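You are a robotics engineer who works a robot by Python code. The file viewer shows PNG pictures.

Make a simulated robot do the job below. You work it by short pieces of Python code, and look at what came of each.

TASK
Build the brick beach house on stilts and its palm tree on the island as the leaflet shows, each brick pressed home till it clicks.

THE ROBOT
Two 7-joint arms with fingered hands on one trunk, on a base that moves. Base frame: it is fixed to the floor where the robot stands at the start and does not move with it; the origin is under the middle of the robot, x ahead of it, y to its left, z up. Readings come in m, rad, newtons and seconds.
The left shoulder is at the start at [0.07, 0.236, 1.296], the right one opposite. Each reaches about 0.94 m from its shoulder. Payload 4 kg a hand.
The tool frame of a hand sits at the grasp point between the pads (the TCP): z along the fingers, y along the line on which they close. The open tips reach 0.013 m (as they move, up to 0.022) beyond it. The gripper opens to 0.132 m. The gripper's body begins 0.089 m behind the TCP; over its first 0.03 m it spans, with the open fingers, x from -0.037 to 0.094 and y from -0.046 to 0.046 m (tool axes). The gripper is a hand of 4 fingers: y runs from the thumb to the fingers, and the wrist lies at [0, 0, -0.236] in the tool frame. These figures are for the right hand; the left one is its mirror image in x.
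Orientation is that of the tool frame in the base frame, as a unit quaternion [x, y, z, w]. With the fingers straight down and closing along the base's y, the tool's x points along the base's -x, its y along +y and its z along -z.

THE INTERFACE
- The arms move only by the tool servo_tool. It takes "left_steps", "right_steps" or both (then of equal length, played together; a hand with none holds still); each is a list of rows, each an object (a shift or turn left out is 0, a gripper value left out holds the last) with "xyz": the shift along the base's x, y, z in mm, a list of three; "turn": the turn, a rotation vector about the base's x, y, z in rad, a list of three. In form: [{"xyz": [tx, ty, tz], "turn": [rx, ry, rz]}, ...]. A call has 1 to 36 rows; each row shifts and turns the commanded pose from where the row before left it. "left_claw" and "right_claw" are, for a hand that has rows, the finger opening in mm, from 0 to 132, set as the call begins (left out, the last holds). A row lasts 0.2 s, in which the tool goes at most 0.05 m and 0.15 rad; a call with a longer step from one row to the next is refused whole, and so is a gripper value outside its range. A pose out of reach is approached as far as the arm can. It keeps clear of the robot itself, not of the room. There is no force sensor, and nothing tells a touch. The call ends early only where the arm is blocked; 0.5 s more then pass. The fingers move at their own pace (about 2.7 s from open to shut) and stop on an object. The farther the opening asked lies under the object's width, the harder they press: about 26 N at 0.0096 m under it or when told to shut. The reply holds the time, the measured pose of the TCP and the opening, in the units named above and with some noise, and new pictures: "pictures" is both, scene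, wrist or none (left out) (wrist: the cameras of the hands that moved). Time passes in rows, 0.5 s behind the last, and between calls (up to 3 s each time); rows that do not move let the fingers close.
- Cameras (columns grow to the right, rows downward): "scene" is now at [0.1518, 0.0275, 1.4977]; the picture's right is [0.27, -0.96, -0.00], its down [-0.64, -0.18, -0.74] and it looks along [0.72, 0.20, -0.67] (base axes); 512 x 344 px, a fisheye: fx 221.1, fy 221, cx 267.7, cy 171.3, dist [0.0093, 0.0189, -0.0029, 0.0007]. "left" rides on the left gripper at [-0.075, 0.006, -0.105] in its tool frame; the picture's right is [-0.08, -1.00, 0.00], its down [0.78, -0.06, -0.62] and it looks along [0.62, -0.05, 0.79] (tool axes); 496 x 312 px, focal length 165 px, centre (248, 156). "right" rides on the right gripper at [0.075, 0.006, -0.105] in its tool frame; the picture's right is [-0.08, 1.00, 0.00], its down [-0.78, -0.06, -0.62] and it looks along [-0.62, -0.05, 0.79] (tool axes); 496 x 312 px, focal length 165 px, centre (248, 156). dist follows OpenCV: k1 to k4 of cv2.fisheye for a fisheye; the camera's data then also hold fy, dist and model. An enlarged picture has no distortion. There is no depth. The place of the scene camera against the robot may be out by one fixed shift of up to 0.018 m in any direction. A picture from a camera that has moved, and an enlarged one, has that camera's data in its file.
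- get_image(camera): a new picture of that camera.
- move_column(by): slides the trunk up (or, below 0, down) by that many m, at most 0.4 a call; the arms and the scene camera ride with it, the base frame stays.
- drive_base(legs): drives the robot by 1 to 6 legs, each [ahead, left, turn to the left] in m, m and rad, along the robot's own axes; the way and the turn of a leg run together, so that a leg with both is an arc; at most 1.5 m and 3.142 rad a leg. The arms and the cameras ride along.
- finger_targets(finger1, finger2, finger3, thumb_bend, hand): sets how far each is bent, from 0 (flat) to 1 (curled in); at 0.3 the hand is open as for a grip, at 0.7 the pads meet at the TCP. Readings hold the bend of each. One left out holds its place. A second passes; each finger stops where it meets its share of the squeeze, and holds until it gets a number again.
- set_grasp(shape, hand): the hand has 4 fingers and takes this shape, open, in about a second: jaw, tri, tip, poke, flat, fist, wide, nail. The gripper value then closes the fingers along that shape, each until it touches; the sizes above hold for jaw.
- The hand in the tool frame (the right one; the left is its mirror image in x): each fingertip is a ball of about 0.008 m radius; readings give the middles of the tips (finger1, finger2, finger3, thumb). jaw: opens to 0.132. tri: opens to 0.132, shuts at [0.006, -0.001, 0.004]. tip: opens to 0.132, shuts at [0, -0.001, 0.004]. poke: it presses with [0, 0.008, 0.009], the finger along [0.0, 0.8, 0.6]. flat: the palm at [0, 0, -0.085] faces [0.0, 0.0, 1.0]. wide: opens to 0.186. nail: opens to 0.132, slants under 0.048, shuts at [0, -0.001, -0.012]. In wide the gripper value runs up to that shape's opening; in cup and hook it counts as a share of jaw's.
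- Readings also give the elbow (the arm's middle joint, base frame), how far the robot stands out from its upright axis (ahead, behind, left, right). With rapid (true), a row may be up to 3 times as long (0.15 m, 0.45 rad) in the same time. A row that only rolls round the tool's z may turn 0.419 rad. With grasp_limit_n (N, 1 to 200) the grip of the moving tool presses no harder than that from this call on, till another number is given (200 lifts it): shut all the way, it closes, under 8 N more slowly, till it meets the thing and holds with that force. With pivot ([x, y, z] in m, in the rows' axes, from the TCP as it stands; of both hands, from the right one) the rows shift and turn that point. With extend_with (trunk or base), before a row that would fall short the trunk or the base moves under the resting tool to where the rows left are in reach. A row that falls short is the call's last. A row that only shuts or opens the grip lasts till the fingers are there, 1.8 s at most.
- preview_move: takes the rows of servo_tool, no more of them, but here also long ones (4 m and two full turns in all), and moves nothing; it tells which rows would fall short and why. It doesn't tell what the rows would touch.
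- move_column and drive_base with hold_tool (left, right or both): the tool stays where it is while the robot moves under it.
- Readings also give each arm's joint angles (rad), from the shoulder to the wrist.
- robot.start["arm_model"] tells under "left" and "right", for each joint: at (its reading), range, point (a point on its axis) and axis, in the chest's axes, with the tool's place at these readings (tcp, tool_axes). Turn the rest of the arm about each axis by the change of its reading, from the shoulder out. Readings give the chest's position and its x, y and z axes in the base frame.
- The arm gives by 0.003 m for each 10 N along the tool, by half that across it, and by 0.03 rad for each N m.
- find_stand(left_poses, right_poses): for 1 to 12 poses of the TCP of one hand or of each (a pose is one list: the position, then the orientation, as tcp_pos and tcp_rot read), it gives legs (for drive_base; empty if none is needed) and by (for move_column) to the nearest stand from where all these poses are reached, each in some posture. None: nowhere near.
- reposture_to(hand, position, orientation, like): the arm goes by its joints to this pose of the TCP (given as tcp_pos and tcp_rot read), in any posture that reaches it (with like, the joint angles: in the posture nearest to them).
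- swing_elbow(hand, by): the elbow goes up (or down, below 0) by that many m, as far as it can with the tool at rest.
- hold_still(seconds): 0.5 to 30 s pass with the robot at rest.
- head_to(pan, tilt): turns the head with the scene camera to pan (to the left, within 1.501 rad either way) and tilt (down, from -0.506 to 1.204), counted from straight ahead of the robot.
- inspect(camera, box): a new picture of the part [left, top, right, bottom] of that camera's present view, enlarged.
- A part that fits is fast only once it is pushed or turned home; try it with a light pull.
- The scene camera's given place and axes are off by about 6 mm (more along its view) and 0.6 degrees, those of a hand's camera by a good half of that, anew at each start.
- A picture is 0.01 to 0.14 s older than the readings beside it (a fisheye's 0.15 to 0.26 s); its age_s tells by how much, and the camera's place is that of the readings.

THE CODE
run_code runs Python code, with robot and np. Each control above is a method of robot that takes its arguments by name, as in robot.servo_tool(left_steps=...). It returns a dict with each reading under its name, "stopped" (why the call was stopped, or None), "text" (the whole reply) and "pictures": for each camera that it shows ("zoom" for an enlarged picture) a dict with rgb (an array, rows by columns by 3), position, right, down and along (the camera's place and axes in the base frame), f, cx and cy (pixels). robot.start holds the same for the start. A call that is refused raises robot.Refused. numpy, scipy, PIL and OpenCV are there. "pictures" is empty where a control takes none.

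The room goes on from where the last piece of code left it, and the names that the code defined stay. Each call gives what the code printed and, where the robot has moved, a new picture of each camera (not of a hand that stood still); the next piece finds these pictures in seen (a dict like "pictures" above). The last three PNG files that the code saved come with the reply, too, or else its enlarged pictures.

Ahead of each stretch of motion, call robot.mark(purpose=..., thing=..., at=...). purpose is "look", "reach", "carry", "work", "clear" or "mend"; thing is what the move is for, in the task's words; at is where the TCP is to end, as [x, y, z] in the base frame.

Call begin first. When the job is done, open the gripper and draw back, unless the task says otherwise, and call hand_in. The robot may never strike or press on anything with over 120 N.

Request:
begin()

```text
The code runs in /workdir/runs/start0.
clock: 0.0
left_tcp_pos: [0.4053, 0.2672, 1.1775]
left_tcp_rot: [-0.001, 1.0, 0.0, 0.0]
left_grip_width: 0.1318
left_shape: jaw
left_bend: [0.3, 0.3, 0.3, 0.3]
left_fingertips: [[-0.0225, 0.0736, 0.0056], [0.0001, 0.0743, 0.0051], [0.0229, 0.0744, 0.0051], [-0.0003, -0.0762, 0.0035]]
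left_joint angles: [-0.23, 2.48, 0.518, 2.246, -1.004, 0.721, -1.89]
left_elbow: [0.1643, 0.4355, 1.5641]
right_tcp_pos: [0.3856, -0.1386, 1.2148]
right_tcp_rot: [-0.001, 1.0, 0.001, -0.002]
right_grip_width: 0.1317
right_shape: jaw
right_bend: [0.3, 0.3, 0.3, 0.3]
right_fingertips: [[0.0228, 0.0735, 0.0051], [0.0003, 0.0741, 0.0049], [-0.0227, 0.0739, 0.0047], [0.0009, -0.0753, 0.0031]]
right_joint angles: [2.398, 0.628, -1.737, 2.18, -1.459, 0.731, 1.536]
right_elbow: [0.2771, -0.4153, 1.5117]
trunk travel left (down, up): [-0.775, 0.165]
robot x, y, heading: [-0.0007, -0.0031, -0.0]
stands out: [0.505, 0.288, 0.518, 0.484]
chest position: [0.0024, 0.0008, 1.2958]
chest axes: [[1.0, 0.0, -0.0026], [0.0, 1.0, -0.0004], [0.0026, 0.0004, 1.0]]
head pan, tilt: [0.269, 0.73]
at 0 s; pictures: scene, right, left
```

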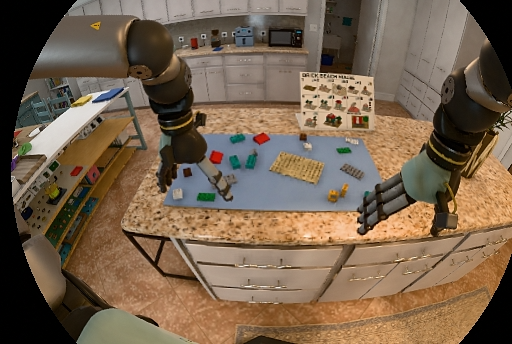

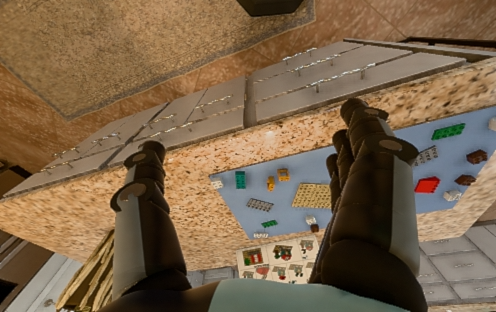

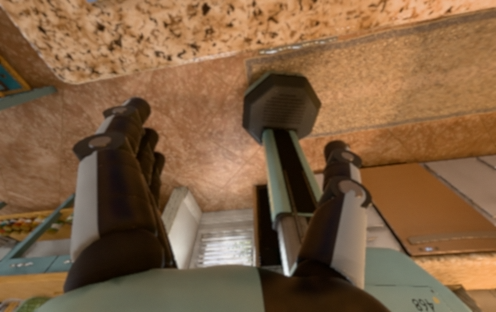

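```python
import numpy as np, cv2
from PIL import Image
print(robot.start.keys())
print({k:v for k,v in robot.start['pictures']['scene'].items() if k!='rgb'})
r=robot.inspect(camera='scene',box=[294,66,382,136])
print(r['text'])
z=r['pictures']['zoom']
print({k:v for k,v in z.items() if k!='rgb'}, z['rgb'].shape)
Image.fromarray(z['rgb']).save('leaf.png')
r=robot.inspect(camera='scene',box=[160,122,280,212]); Image.fromarray(r['pictures']['zoom']['rgb']).save('a.png')
r=robot.inspect(camera='scene',box=[262,122,382,212]); Image.fromarray(r['pictures']['zoom']['rgb']).save('b.png')
print(robot.start['arm_model'])
```

```text
dict_keys(['stopped', 'text', 'clock', 'left_tcp_pos', 'left_tcp_rot', 'left_grip_width', 'left_shape', 'left_bend', 'left_fingertips', 'left_joint angles', 'left_elbow', 'right_tcp_pos', 'right_tcp_rot', 'right_grip_width', 'right_shape', 'right_bend', 'right_fingertips', 'right_joint angles', 'right_elbow', 'trunk travel left (down, up)', 'robot x, y, heading', 'stands out', 'chest position', 'chest axes', 'head pan, tilt', 'pictures', 'arm_model'])
{'position': array([0.1518, 0.0275, 1.4977]), 'right': array([ 2.66e-01, -9.64e-01, -3.00e-04]), 'down': array([-0.6448, -0.1777, -0.7434]), 'along': array([ 0.7166,  0.198 , -0.6688]), 'f': 221.1, 'cx': 267.7, 'cy': 171.3, 'fy': 221.0, 'dist': array([ 0.0093,  0.0189, -0.0029,  0.0007]), 'model': 'fisheye', 'age_s': 0.239}
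4.68 times; it has an f, cx and cy of its own
{'position': array([0.1518, 0.0275, 1.4977]), 'right': array([ 2.66e-01, -9.64e-01, -3.00e-04]), 'down': array([-0.6448, -0.1777, -0.7434]), 'along': array([ 0.7166,  0.198 , -0.6688]), 'f': 1034.5, 'cx': -125.1, 'cy': 633.0, 'age_s': 0.239} (512, 512, 3)
{'left': {'at': [-0.22951, 2.47941, 0.51836, 2.24537, -1.00374, 0.721, -1.88967], 'range': [[-1.15192, 2.96706], [-0.40143, 2.56563], [-2.56563, 2.56563], [0.03491, 2.51327], [-1.46608, 1.46608], [-2.00713, 2.00713], [-3.00197, 3.00197]], 'point': [[0.0666, 0.1618, 0.0005], [0.0666, 0.235, 0.0005], [0.0851, 0.2991, 0.0806], [0.157, 0.4363, 0.2707], [0.3484, 0.2506, 0.1792], [0.3978, 0.2669, 0.1205], [0.3981, 0.2669, 0.0655]], 'axis': [[0.0, -1.0, -0.0004], [0.9744, 0.0001, -0.225], [-0.1774, -0.6146, -0.7686], [0.3626, 0.6852, -0.6316], [-0.71, -0.2359, -0.6635], [-0.3144, 0.9493, -0.0011], [-0.0045, -0.0004, 1.0]], 'slides': [False, False, False, False, False, False, False], 'tcp': [0.3989, 0.267, -0.1159], 'tool_axes': [[-1.0, -0.001, -0.0045], [-0.001, 1.0, 0.0004], [0.0045, 0.0004, -1.0]]}, 'right': {'at': [2.39791, 0.62849, -1.7366, 2.17974, -1.45962, 0.73077, 1.53624], 'range': [[-1.15192, 2.96706], [-0.40143, 2.56563], [-2.56563, 2.56563], [0.03491, 2.51327], [-1.46608, 1.46608], [-2.00713, 2.00713], [-3.00197, 3.00197]], 'point': [[0.0666, -0.1627, 0.0004], [0.0666, -0.236, 0.0004], [0.1235, -0.2973, 0.0625], [0.2724, -0.4152, 0.2175], [0.3261, -0.1385, 0.2158], [0.3787, -0.1402, 0.1576], [0.3789, -0.1402, 0.1026]], 'axis': [[0.0, -1.0, -0.0004], [0.7378, 0.0002, -0.675], [0.546, -0.5882, 0.5966], [-0.6622, 0.1332, 0.7374], [0.7414, -0.0262, 0.6705], [0.0345, 0.9994, 0.001], [0.0042, 0.0008, -1.0]], 'slides': [False, False, False, False, False, False, False], 'tcp':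 [0.3797, -0.1401, -0.0788], 'tool_axes': [[-1.0, -0.0001, -0.0042], [-0.0001, 1.0, 0.0008], [0.0042, 0.0008, -1.0]]}}
at 0 s; pictures: leaf.png, a.png, b.png
```

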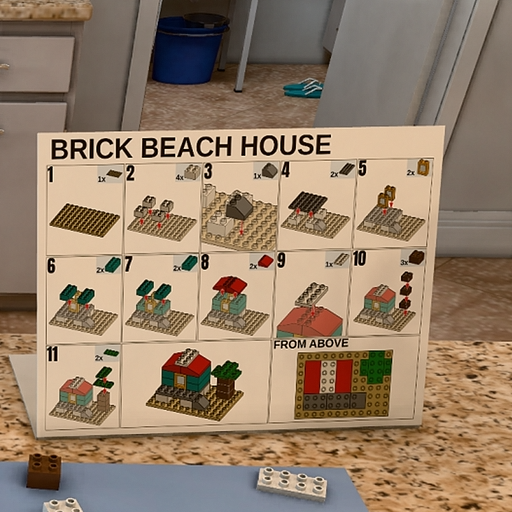

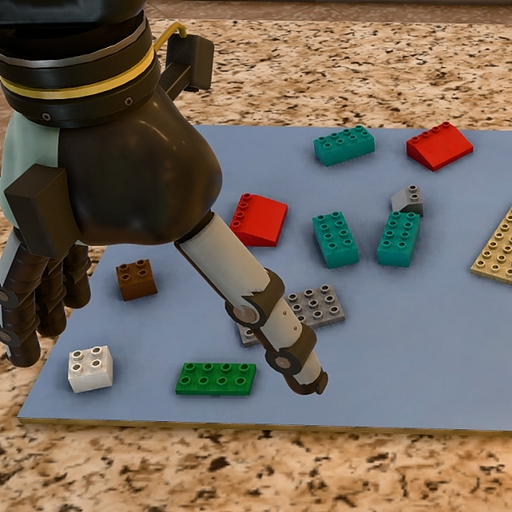

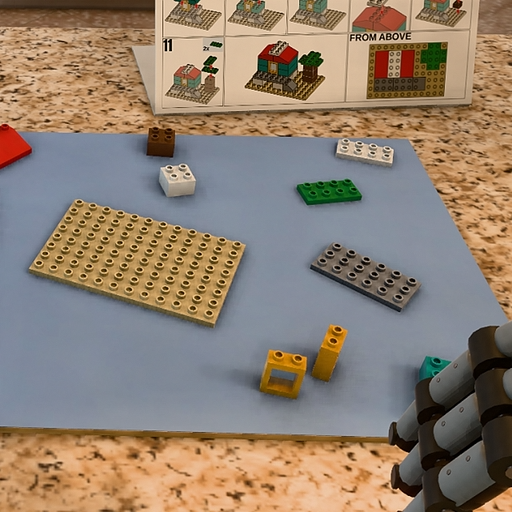

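```python
def zoom(cam,box,name=None,scale=1):
    r=robot.inspect(camera=cam,box=[int(b) for b in box]); z=r['pictures']['zoom']
    if name:
        im=Image.fromarray(z['rgb'])
        if scale!=1: im=im.resize((int(im.width*scale),int(im.height*scale)),Image.LANCZOS)
        im.save(name)
    return z
z=zoom('scene',[298,80,338,114],'l1.png',2);print(z['f'],z['rgb'].shape)
z=zoom('scene',[336,80,376,114],'l2.png',2);print(z['f'])
z=zoom('scene',[298,104,376,132],'l3.png',2);print(z['f'],z['rgb'].shape)
```

```text
1910.0 (512, 512, 3)
1910.0
1249.7 (512, 512, 3)
at 0 s; pictures: l1.png, l2.png, l3.png
```

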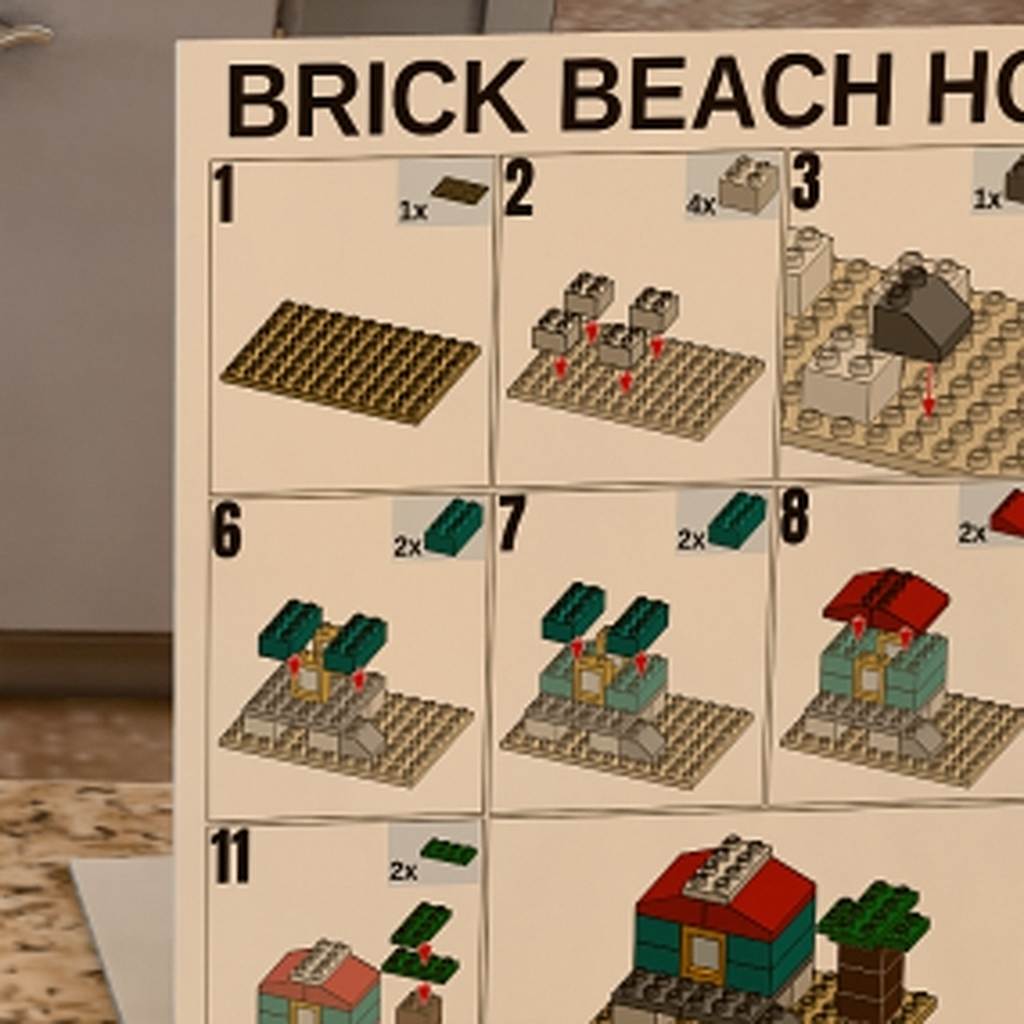

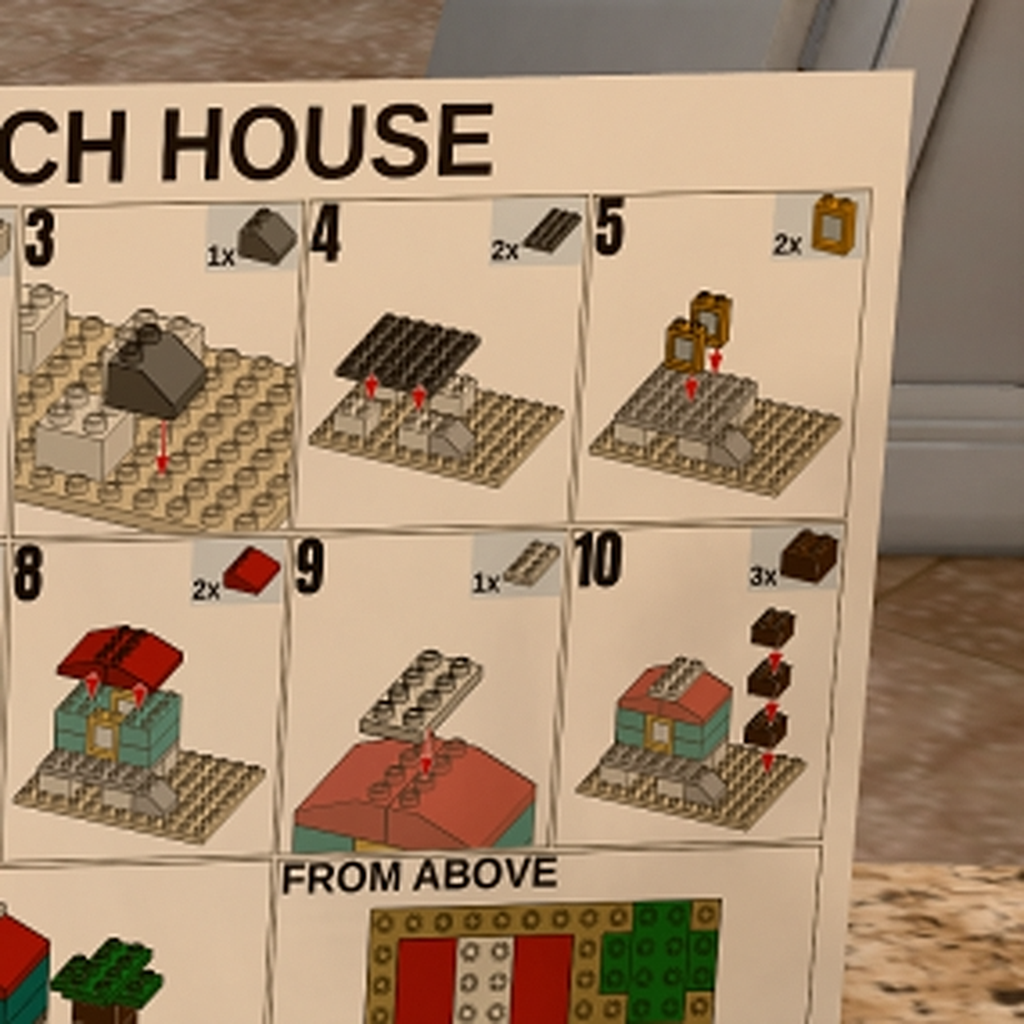

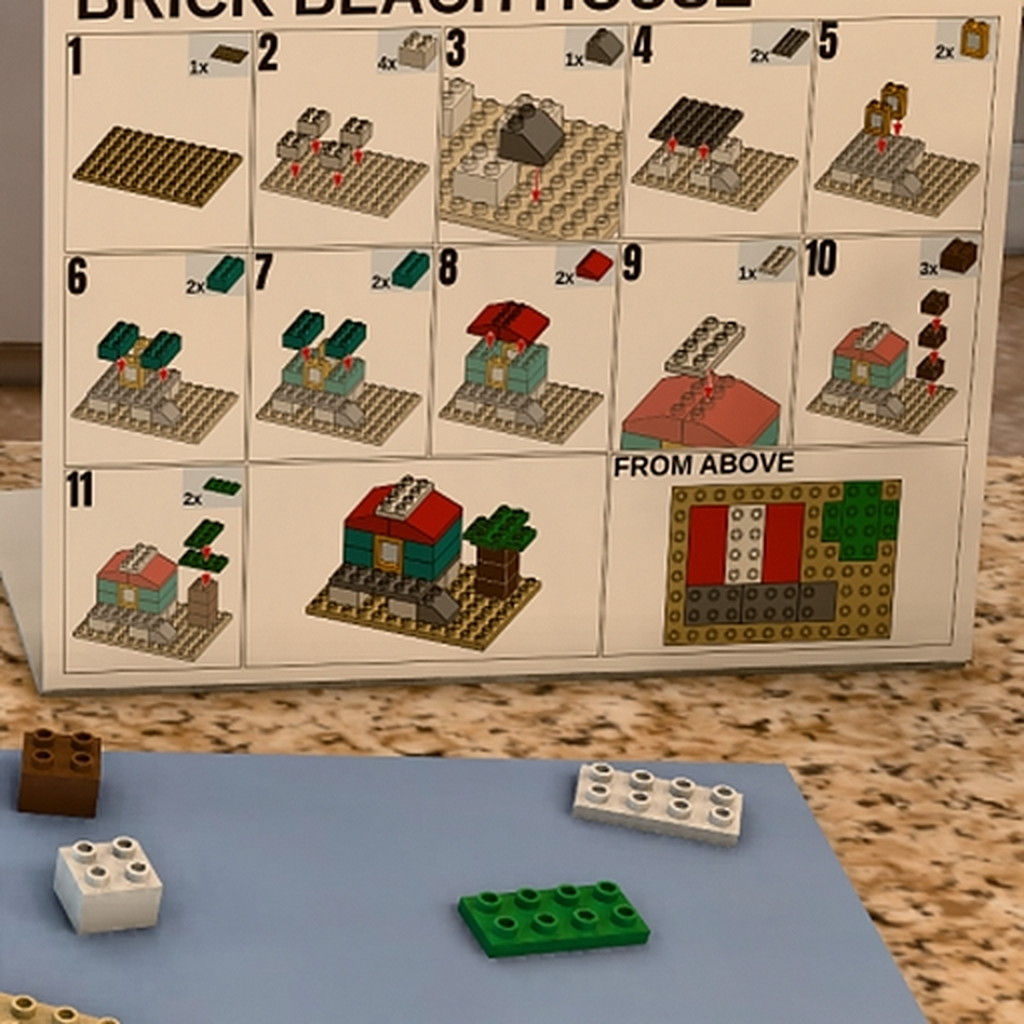

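```python
z=zoom('scene',[338,104,378,134],'l1.png',2);print(z['f'],z['rgb'].shape)
z=zoom('scene',[305,104,345,134],'l2.png',2);print(z['f'])
z=zoom('right',[232,228,332,296],'l3.png',2);print(z['f'],z['rgb'].shape)
```

```text
1910.0 (512, 512, 3)
1910.0
755.4 (312, 496, 3)
at 0 s; pictures: l1.png, l2.png, l3.png
```

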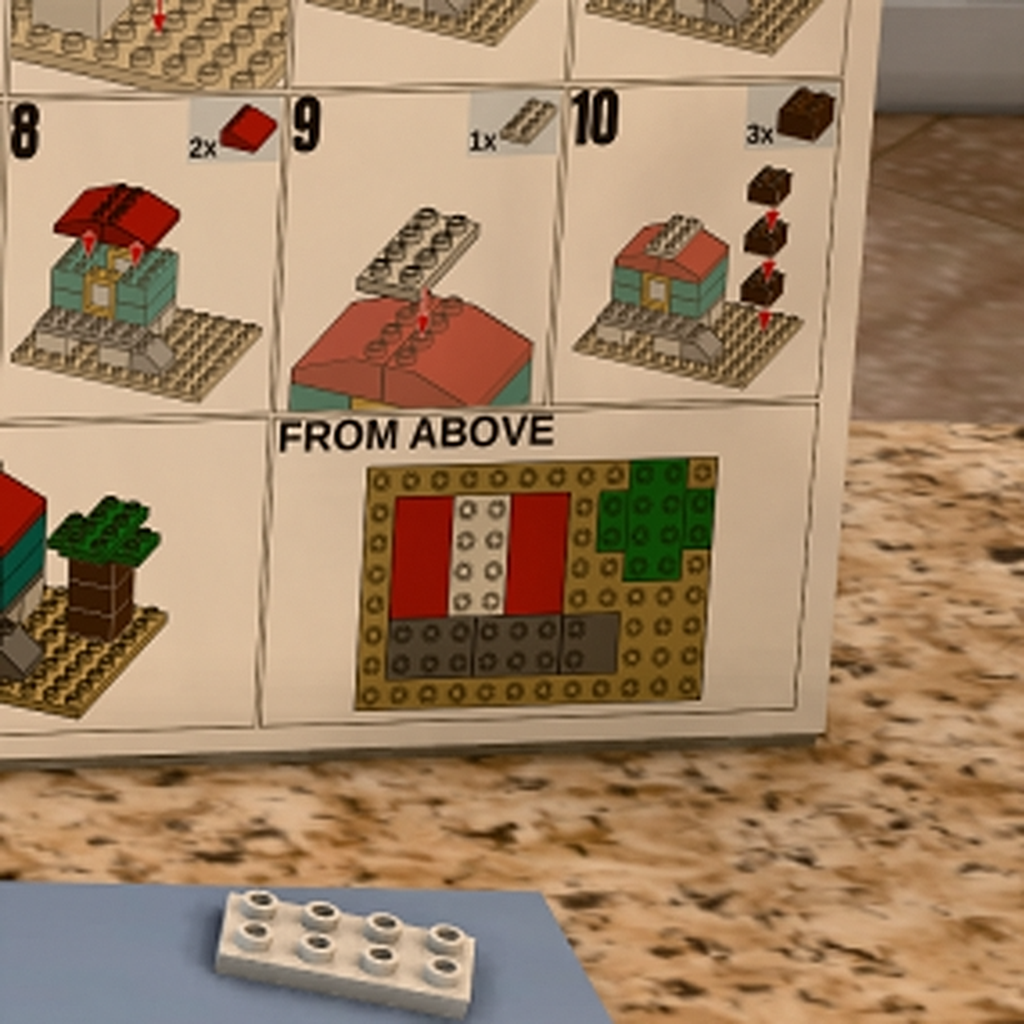

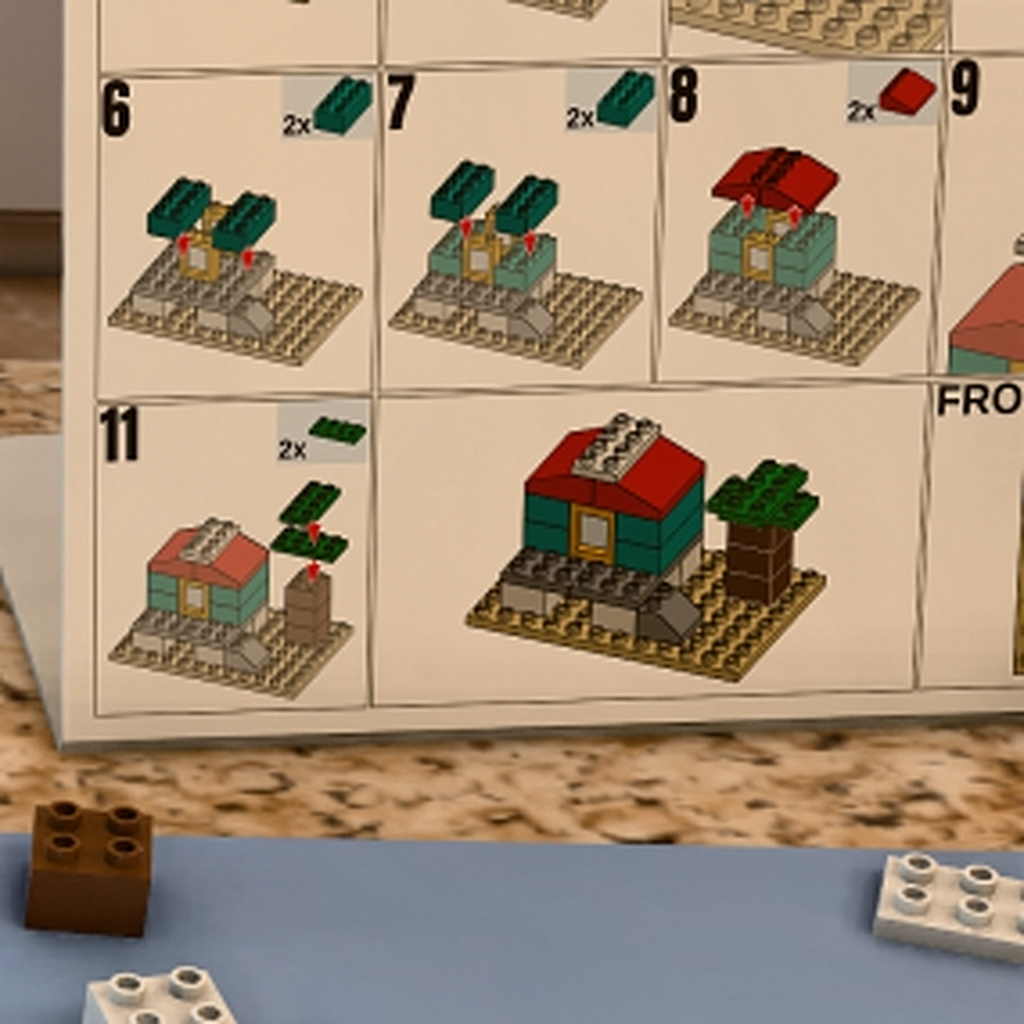

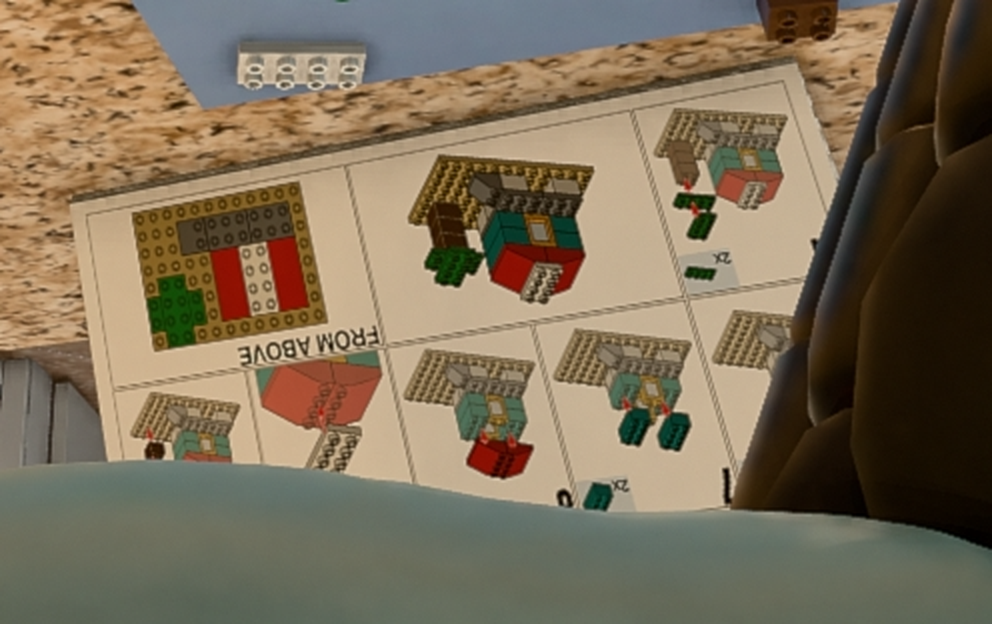

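```python
z=zoom('right',[196,150,346,245],'l1.png',2);print({k:v for k,v in z.items() if k!='rgb'});zr1=z
z=zoom('right',[380,110,496,220],'l2.png',2);print(z['f']);zr2=z
z=zoom('scene',[262,140,332,196],'l3.png',2);print({k:v for k,v in z.items() if k!='rgb'});zs1=z
```

```text
{'position': array([ 0.3112, -0.1326,  1.3192]), 'right': array([7.570e-02, 9.971e-01, 3.000e-04]), 'down': array([ 0.7851, -0.0598,  0.6165]), 'along': array([ 0.6147, -0.0464, -0.7875]), 'f': 540.7, 'cx': 172.5, 'cy': 19.7, 'age_s': 0.026}
467.0
{'position': array([0.1518, 0.0275, 1.4977]), 'right': array([ 2.66e-01, -9.64e-01, -3.00e-04]), 'down': array([-0.6448, -0.1777, -0.7434]), 'along': array([ 0.7166,  0.198 , -0.6688]), 'f': 1566.9, 'cx': 40.5, 'cy': 280.6, 'age_s': 0.239}
at 0 s; pictures: l1.png, l2.png, l3.png
```

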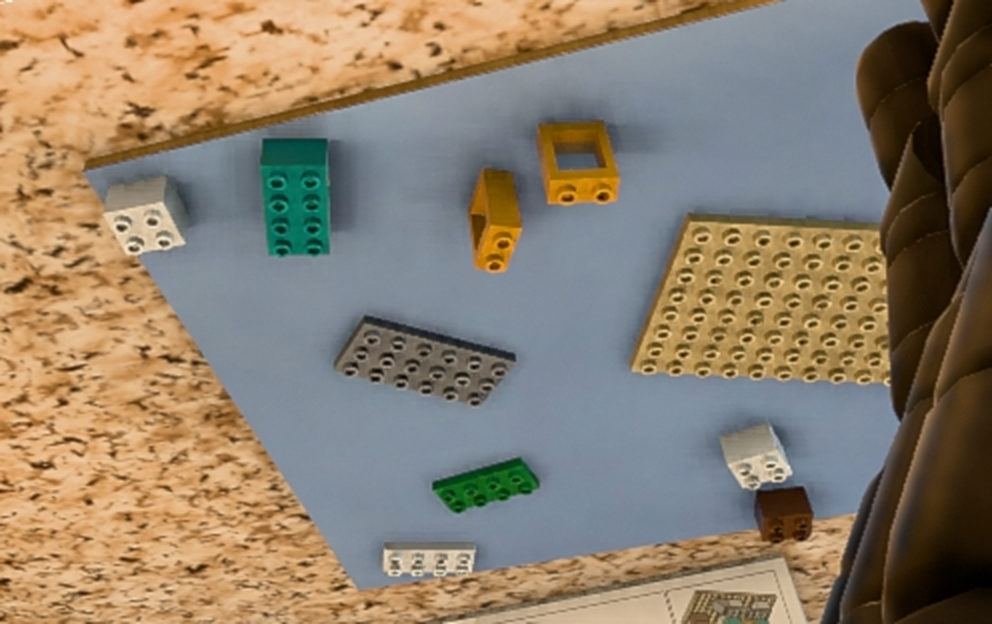

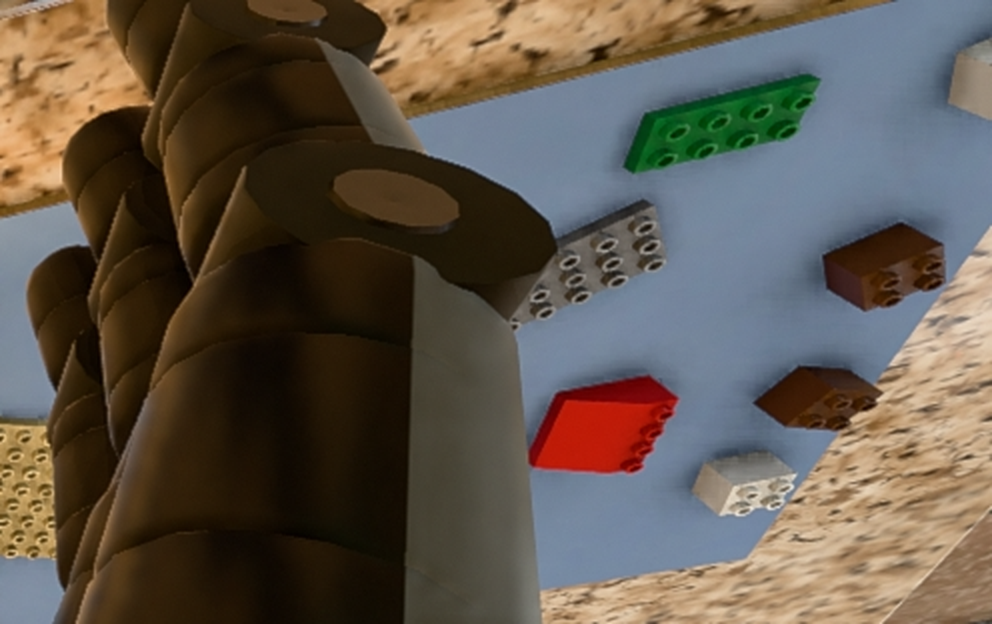

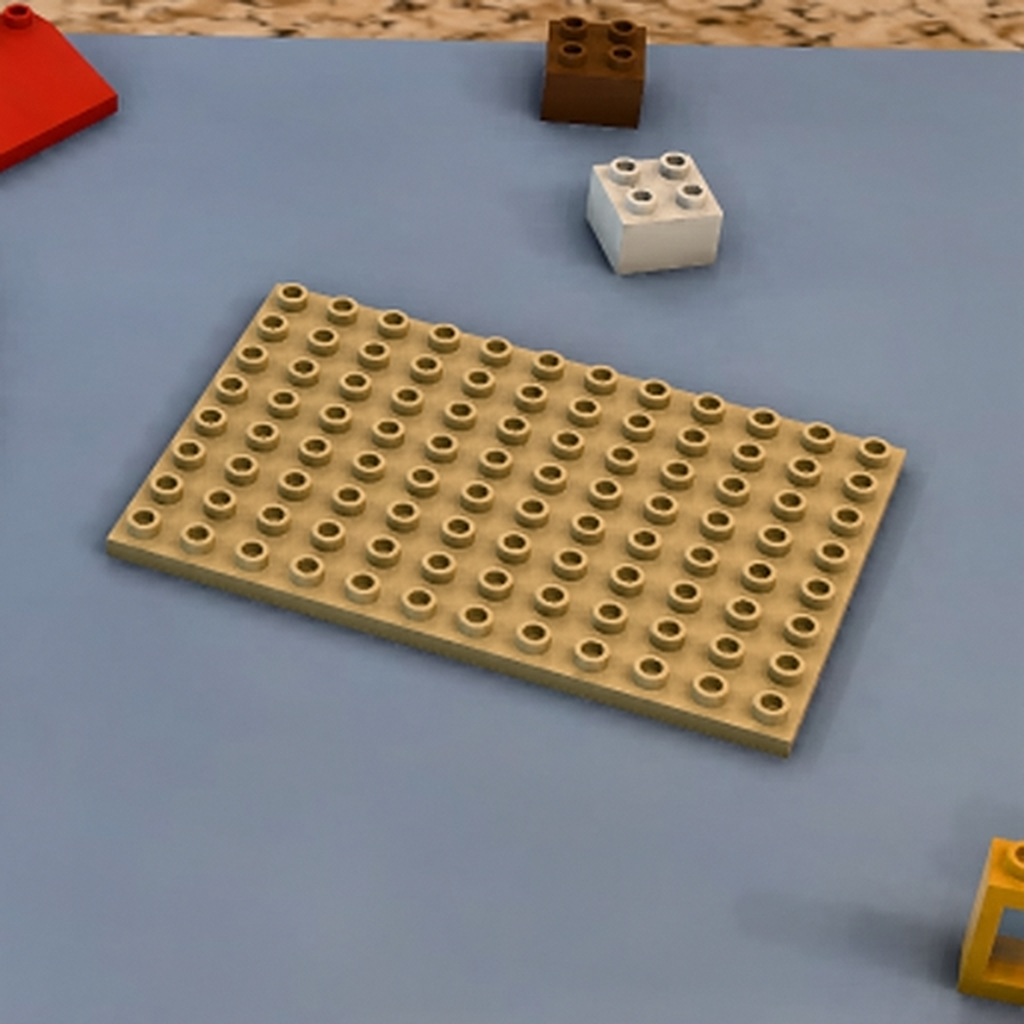

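```python
from scipy.spatial.transform import Rotation as Rot
from scipy.optimize import least_squares
def ray(c,u,v):
    if c.get('model')=='fisheye':
        K=np.array([[c['f'],0,c['cx']],[0,c['fy'],c['cy']],[0,0,1]])
        x,y=cv2.fisheye.undistortPoints(np.array([[[u,v]]],float),K,np.array(c['dist']))[0,0]
    else: x,y=(u-c['cx'])/c['f'],(v-c['cy'])/c['f']
    d=x*np.array(c['right'])+y*np.array(c['down'])+np.array(c['along'])
    return np.array(c['position']),d/np.linalg.norm(d)
def hit(c,u,v,z):
    o,d=ray(c,u,v); return o+d*(z-o[2])/d[2]
def proj(c,P):
    P=np.atleast_2d(P)-np.array(c['position'])
    x,y,z=P@c['right'],P@c['down'],P@c['along']
    if c.get('model')=='fisheye':
        r=np.hypot(x,y);th=np.arctan2(r,z);k=c['dist']
        td=th*(1+k[0]*th**2+k[1]*th**4+k[2]*th**6+k[3]*th**8)
        return np.c_[c['cx']+c['f']*td*x/r,c['cy']+c['fy']*td*y/r]
    return np.c_[c['cx']+c['f']*x/z,c['cy']+c['f']*y/z]
def tri(rays):
    A=np.zeros((3,3));b=np.zeros(3)
    for o,d in rays:
        M=np.eye(3)-np.outer(d,d);A+=M;b+=M@o
    p=np.linalg.solve(A,b)
    return p,[np.linalg.norm(np.cross(p-o,d)) for o,d in rays]
np.set_printoptions(precision=4,suppress=True,linewidth=150)
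print(tri([ray(zs1,771/2,703/2),ray(zr1,700/2,238/2)]))
print(tri([ray(zs1,874/2,447/2),ray(zr1,648/2,367/2)]))
for zz in (0.9,0.92,0.94):
    P=[hit(zs1,u/2,v/2,zz) for u,v in [(292,293),(874,447),(143,517),(771,703)]]
    print(zz,np.array(P),np.linalg.norm(P[0]-P[1])/11,np.linalg.norm(P[2]-P[3])/11,np.linalg.norm(P[0]-P[2])/7,np.linalg.norm(P[1]-P[3])/7)
```

```text
(array([0.7234, 0.0101, 0.962 ]), [np.float64(0.001956436775373562), np.float64(0.0019564367753735295)])
(array([ 0.8247, -0.0057,  0.9646]), [np.float64(0.0014069587528301587), np.float64(0.001406958752830315)])
0.9 [[ 0.9317  0.174   0.9   ]
 [ 0.9037 -0.0093  0.9   ]
 [ 0.8154  0.1922  0.9   ]
 [ 0.7865  0.0085  0.9   ]] 0.016848863753317338 0.01690564927387939 0.016812615569504592 0.016940956347098624
0.92 [[ 0.9056  0.1691  0.92  ]
 [ 0.8786 -0.008   0.92  ]
 [ 0.7932  0.1867  0.92  ]
 [ 0.7653  0.0092  0.92  ]] 0.016285073766590975 0.01633995915261858 0.016250038505107565 0.016374084794577335
0.94 [[ 0.8795  0.1642  0.94  ]
 [ 0.8534 -0.0068  0.94  ]
 [ 0.771   0.1812  0.94  ]
 [ 0.744   0.0098  0.94  ]] 0.01572128377986462 0.015774269031357764 0.01568746144071057 0.01580721324205605
at 0 s; pictures: none, as the robot has not moved
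```

```python
def ortho(c,z,x0,x1,y0,y1,res=0.001,grid=0.05,name=None):
    xs=np.arange(x1,x0,-res);ys=np.arange(y1,y0,-res)
    X,Y=np.meshgrid(xs,ys,indexing='ij')
    uv=proj(c,np.c_[X.ravel(),Y.ravel(),np.full(X.size,z)]).astype(np.float32)
    im=cv2.remap(np.ascontiguousarray(c['rgb']),uv[:,0].reshape(X.shape),uv[:,1].reshape(X.shape),cv2.INTER_CUBIC)
    if grid:
        for x in np.arange(np.ceil(x0/grid)*grid,x1,grid):
            r=int(round((x1-x)/res));cv2.line(im,(0,r),(8,r),(255,255,0),1);cv2.putText(im,'%.2f'%x,(10,r+4),0,0.4,(255,255,0),1)
        for y in np.arange(np.ceil(y0/grid)*grid,y1,grid):
            r=int(round((y1-y)/res));cv2.line(im,(r,0),(r,8),(255,255,0),1);cv2.putText(im,'%.2f'%y,(r-14,20),0,0.4,(255,255,0),1)
    if name: Image.fromarray(im).save(name)
    return im
sc0=robot.start['pictures']['scene'];rc0=robot.start['pictures']['right']
ortho(sc0,0.92,0.35,1.35,-0.5,0.8,0.0012,0.1,'o1.png')
ortho(rc0,0.92,0.35,1.35,-0.5,0.8,0.0012,0.1,'o2.png')
for uv in [(170,238),(300,247),(400,240)]: print(hit(sc0,*uv,0.92))
for uv in [(215,300),(310,303),(400,292)]: print(hit(sc0,*uv,0.1),hit(sc0,*uv,0.0))
lc0=robot.start['pictures']['left']
for uv in [(243,105),(320,110),(285,74),(262,78),(305,80)]: print(hit(lc0,*uv,0.25),hit(lc0,*uv,0.0))
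```

```text
[0.3867 0.4112 0.92  ]
[0.4767 0.0194 0.92  ]
[ 0.5624 -0.3064  0.92  ]
[0.4074 0.4387 0.1   ] [0.4256 0.4682 0.    ]
[ 0.5496 -0.1324  0.1   ] [ 0.578  -0.1438  0.    ]
[ 0.708  -0.7487  0.1   ] [ 0.7478 -0.8043  0.    ]
[0.0871 0.2753 0.25  ] [-0.0084  0.2756  0.    ]
[ 0.0935 -0.2276  0.25  ] [-0.0006 -0.3493  0.    ]
[0.2871 0.0466 0.25  ] [ 0.24   -0.0086  0.    ]
[0.2557 0.175  0.25  ] [0.201 0.151 0.   ]
[ 0.2647 -0.0768  0.25  ] [ 0.2122 -0.1619  0.    ]
at 0 s; pictures: o1.png, o2.png
```

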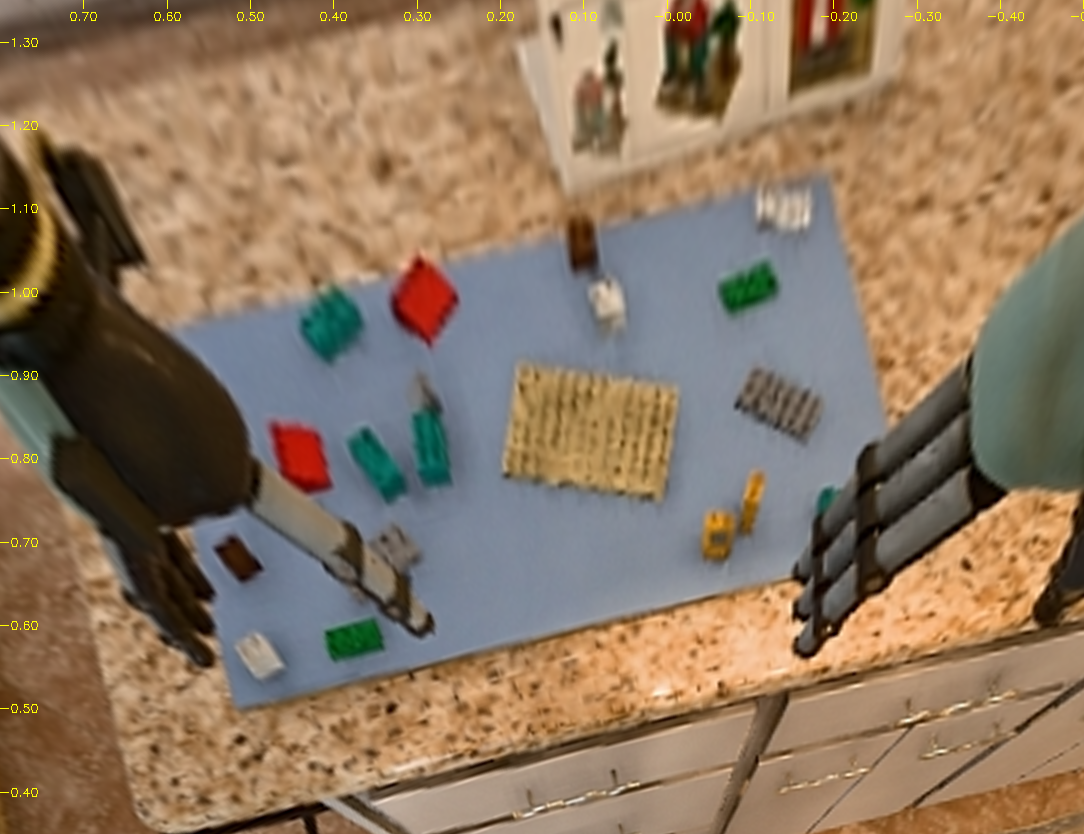

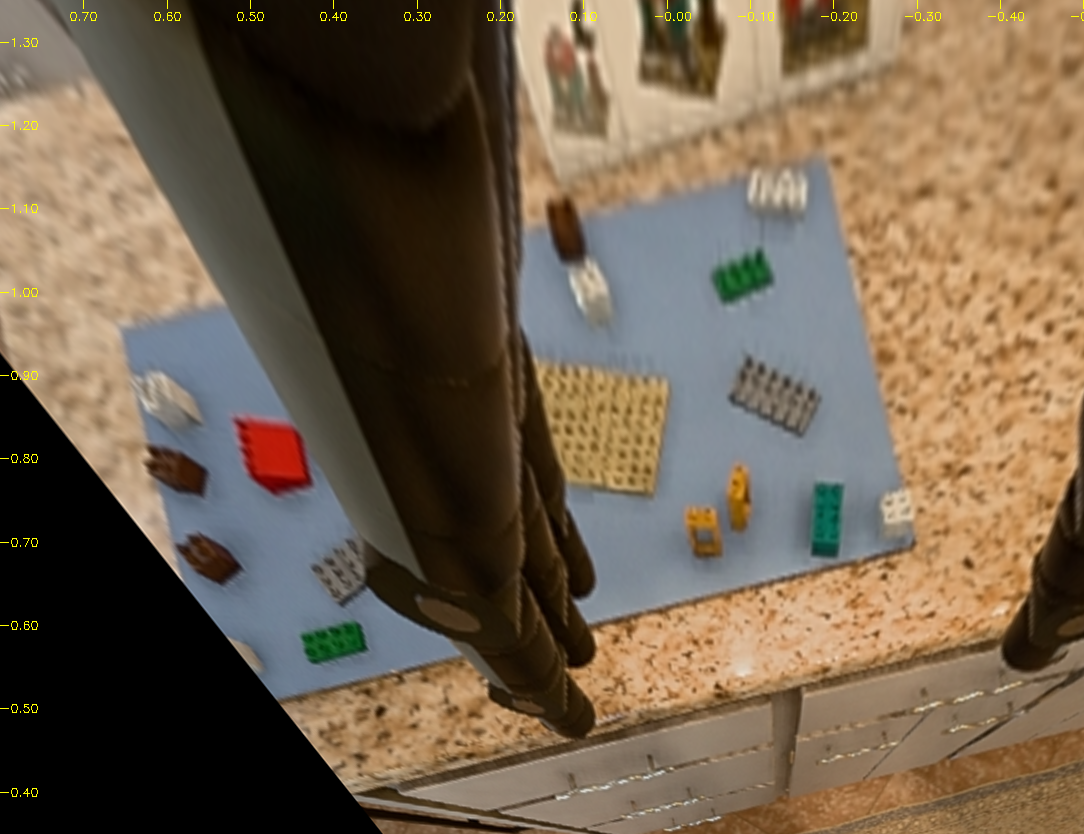

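```python
def hp(im,s=8):
    g=cv2.cvtColor(im,cv2.COLOR_RGB2GRAY).astype(np.float32)
    return cv2.GaussianBlur(g,(0,0),1.5)-cv2.GaussianBlur(g,(0,0),s)
zs=zoom('scene',[130,195,260,245]);zl=zoom('left',[150,0,400,80]);zr=zoom('right',[250,70,470,160])
ims=[]
for zz in (0.92,0.96):
    ims.append(np.vstack([ortho(c,zz,0.33,0.6,0.05,0.65,0.001,0.05) for c in (zs,lc0,zr)]))
Image.fromarray(np.hstack(ims)).save('o1.png')
```

```text
at 0 s; pictures: o1.png
```

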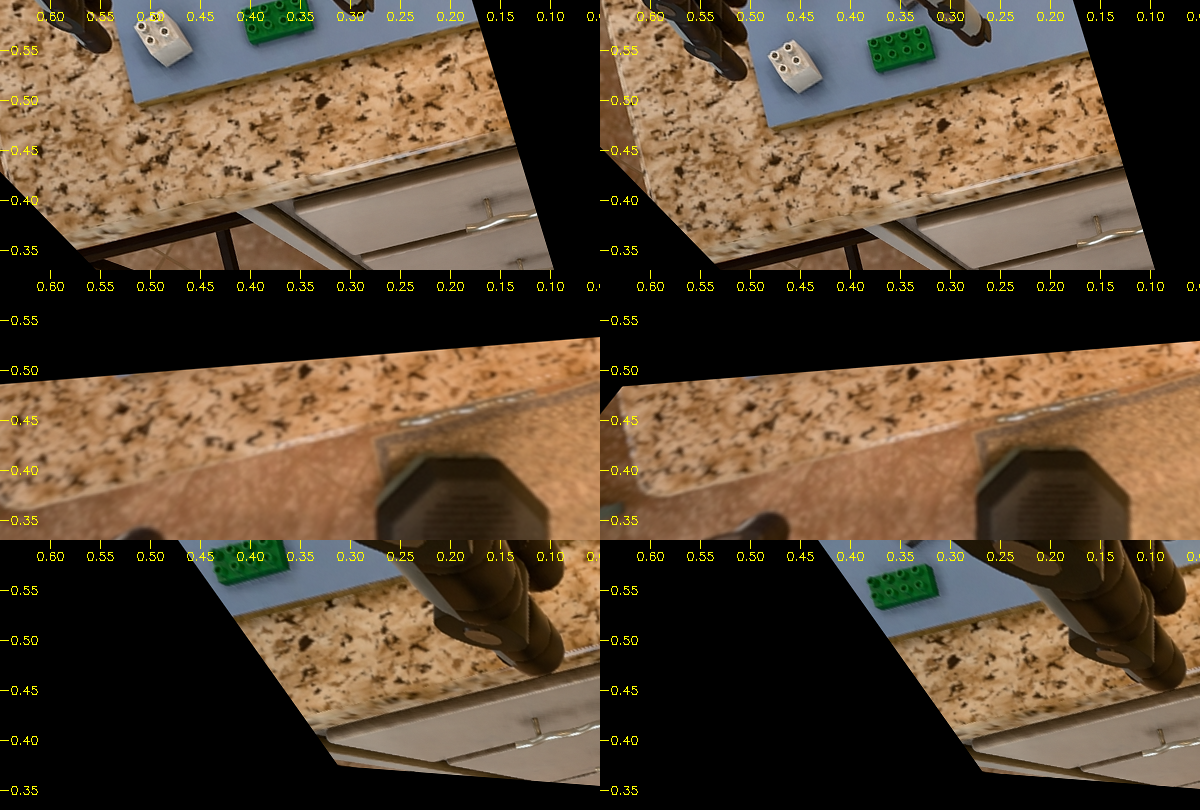

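```python
AM=robot.start['arm_model']
def fk(hand,q,full=False):
    m=AM[hand];R=np.eye(3);p=np.zeros(3);pts=[]
    for i in range(7):
        a=np.array(m['axis'][i]);a/=np.linalg.norm(a);c=np.array(m['point'][i])
        pts.append(R@c+p)
        Ri=Rot.from_rotvec(a*(q[i]-m['at'][i])).as_matrix()
        p=R@(c-Ri@c)+p;R=R@Ri
    T=R@np.array(m['tcp'])+p;Rt=R@np.array(m['tool_axes']).T
    return (T,Rt,pts) if full else (T,Rt)
def Rdown(yaw,tilt=0,tdir=0):
    # yaw: 0 = start orientation; tilt: fingertips lean toward azimuth tdir
    R0=Rot.from_euler('z',yaw)*Rot.from_quat([0,1,0,0])
    ax=np.array([np.sin(tdir),-np.cos(tdir),0])
    return Rot.from_rotvec(ax*tilt)*R0
def ik(hand,p,R,q0=None,n=1):
    m=AM[hand];lo,hi=np.array(m['range']).T;best=None
    for k in range(n):
        q=np.array(m['at'] if q0 is None else q0) if k==0 else lo+(hi-lo)*np.random.rand(7)
        def f(q):
            T,Rt=fk(hand,q);return np.r_[T-p,0.3*(Rot.from_matrix(Rt)*R.inv()).as_rotvec()]
        s=least_squares(f,np.clip(q,lo+.021,hi-.021),bounds=(lo+.02,hi-.02),max_nfev=60)
        if best is None or s.cost<best.cost: best=s
    return best.x,np.linalg.norm(best.fun)
for dz in (-0.36,-0.28,-0.24):
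  for tilt in (0,0.2,0.4):
    out=[]
    for x in np.arange(0.70,0.92,0.02):
        q,e=ik('right',np.array([x,-0.236,dz]),Rdown(0,tilt,0))
        if e<0.001: out.append(round(x,2))
    print(dz,tilt,out[-1:] )
for p in ([1.045,0.103,0.94],[0.835,0.09,0.94],[1.098,-0.138,0.935]):
    print(robot.find_stand(right_poses=[p+list(Rdown(0).as_quat())])['text'])
```

```text
-0.36 0 [np.float64(0.72)]
-0.36 0.2 [np.float64(0.76)]
-0.36 0.4 [np.float64(0.74)]
-0.28 0 [np.float64(0.72)]
-0.28 0.2 [np.float64(0.78)]
-0.28 0.4 [np.float64(0.82)]
-0.24 0 [np.float64(0.7)]
-0.24 0.2 [np.float64(0.78)]
-0.24 0.4 [np.float64(0.84)]
legs: [[0.225, -0.15, 0.0], [0.0, 0.0, 1.571]]
by: -0.1
legs: [[0.15, 0.0, 0.0], [0.0, 0.0, 0.524]]
by: -0.1
legs: [[0.225, -0.15, 0.0], [0.0, 0.0, 1.047]]
by: -0.1
at 0 s; pictures: scene
```

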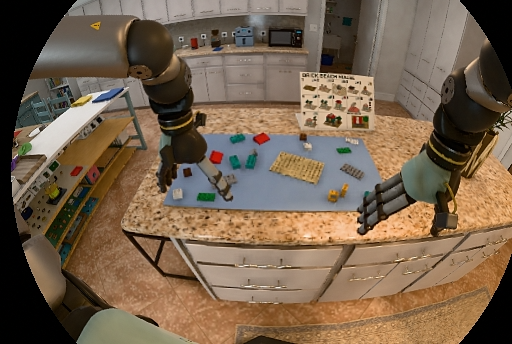

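```python
zl=zoom('left',[200,20,400,146],'l1.png',2)
zr=zoom('right',[170,0,400,145],'l2.png',2)
zs=zoom('scene',[170,225,330,330],'l3.png',2)
```

```text
at 0 s; pictures: l1.png, l2.png, l3.png
```

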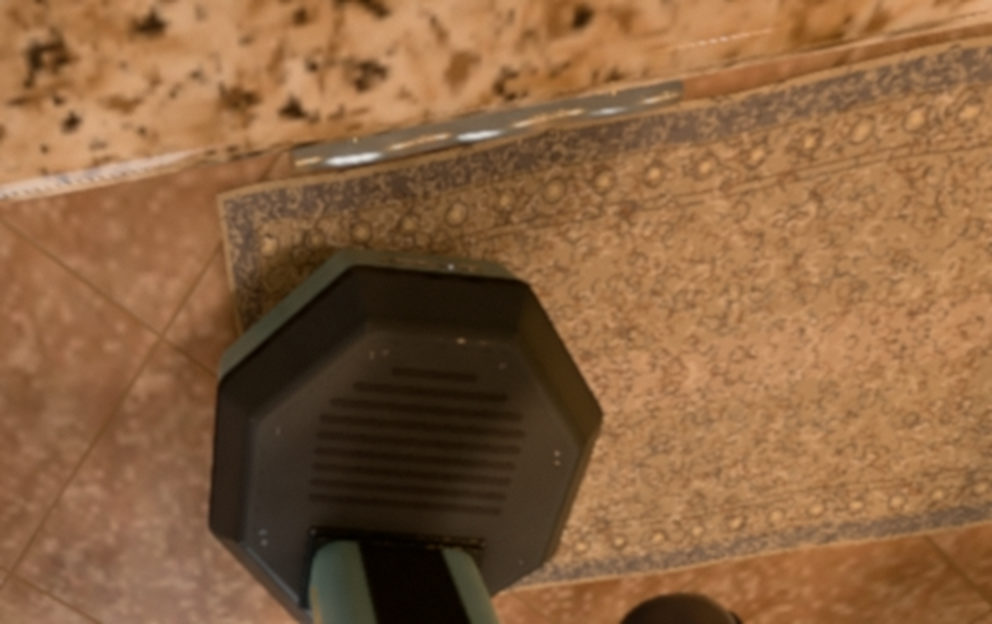

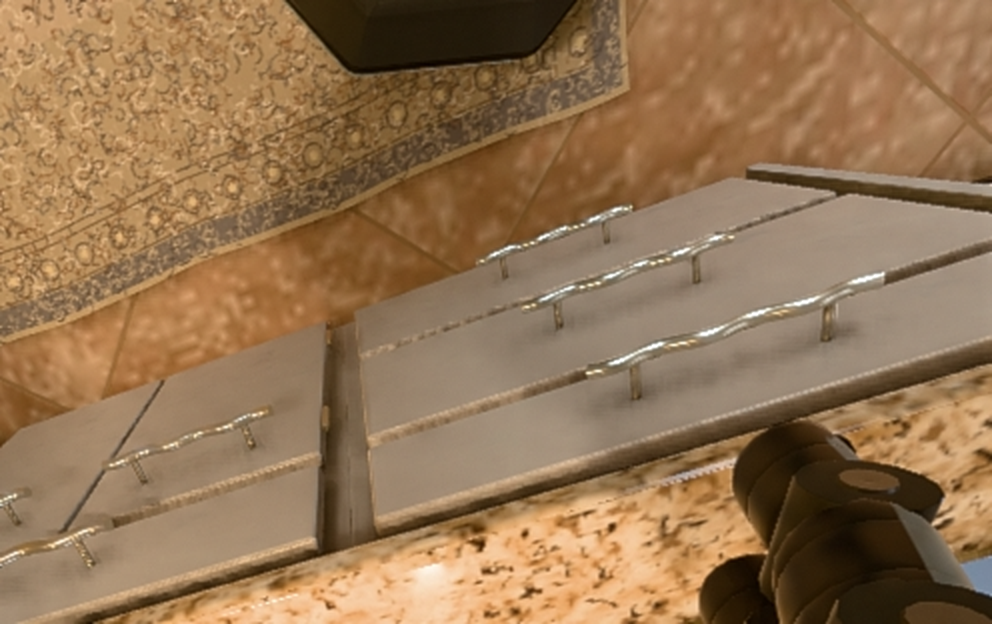

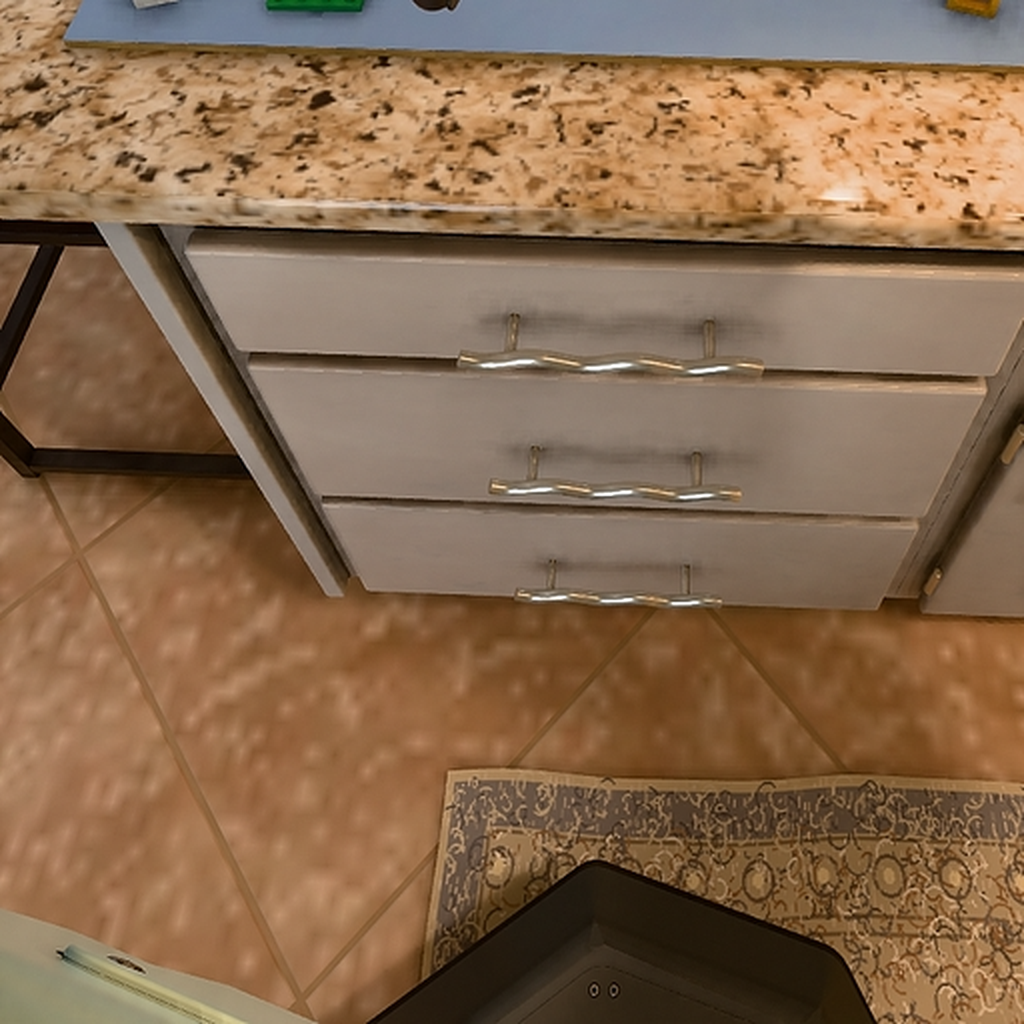

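```python
def T2(*a): return tri([ray(c,u/2,v/2) for c,u,v in a])
print('base FL',T2((zl,347,265),(zr,530,57),(zs,595,860)))
print('base FR',T2((zl,527,282),(zr,354,73),(zs,830,942)))
for uv in [(218,380),(210,527),(603,415),(555,552)]: print(hit(zl,uv[0]/2,uv[1]/2,0.24))
h=[]
for nm,a in dict(topL=((zl,293,160),(zr,885,278),(zs,459,358)),topR=((zl,682,92),(zr,587,372),(zs,763,368)),lowL=((zr,632,209),(zs,516,595)),lowR=((zr,480,262),(zs,721,602)),drawL=((zr,732,179),(zs,366,590)),drawR=((zr,356,311),(zs,877,609))).items():
    p,e=T2(*a);print(nm,p,np.round(e,4),'n',p[0]*.974+p[1]*.228,'t',-.228*p[0]+.974*p[1])
```

```text
base FL (array([0.2704, 0.1108, 0.1544]), [np.float64(0.010941132300197543), np.float64(0.0012636200395557096), np.float64(0.011318732647770812)])
base FR (array([ 0.2718, -0.1063,  0.183 ]), [np.float64(0.005213438773036521), np.float64(0.0020068618164708683), np.float64(0.004944949492701445)])
[0.1366 0.273  0.24  ]
[-0.0709  0.2712  0.24  ]
[ 0.1311 -0.2283  0.24  ]
[-0.0717 -0.2304  0.24  ]
topL [0.4301 0.2354 0.7634] [0.0052 0.0049 0.0093] n 0.47254997911085966 t 0.1312528630843382
topR [0.4766 0.0391 0.7627] [0.004  0.004  0.0076] n 0.4731217957049486 t -0.0705591294756127
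lowL [0.4255 0.2221 0.2796] [0.0032 0.0032] n 0.46502631977016395 t 0.11929828524933873
lowR [0.4654 0.0342 0.3023] [0.0032 0.0032] n 0.46105982429666886 t -0.07276367998805855
drawL [0.4157 0.3945 0.1531] [0.0027 0.0027] n 0.49481856269240965 t 0.28948853751699477
drawR [ 0.5394 -0.1222  0.1551] [0.0021 0.0021] n 0.4974906622593605 t -0.24195703899700222
at 0 s; pictures: none, as the robot has not moved
```

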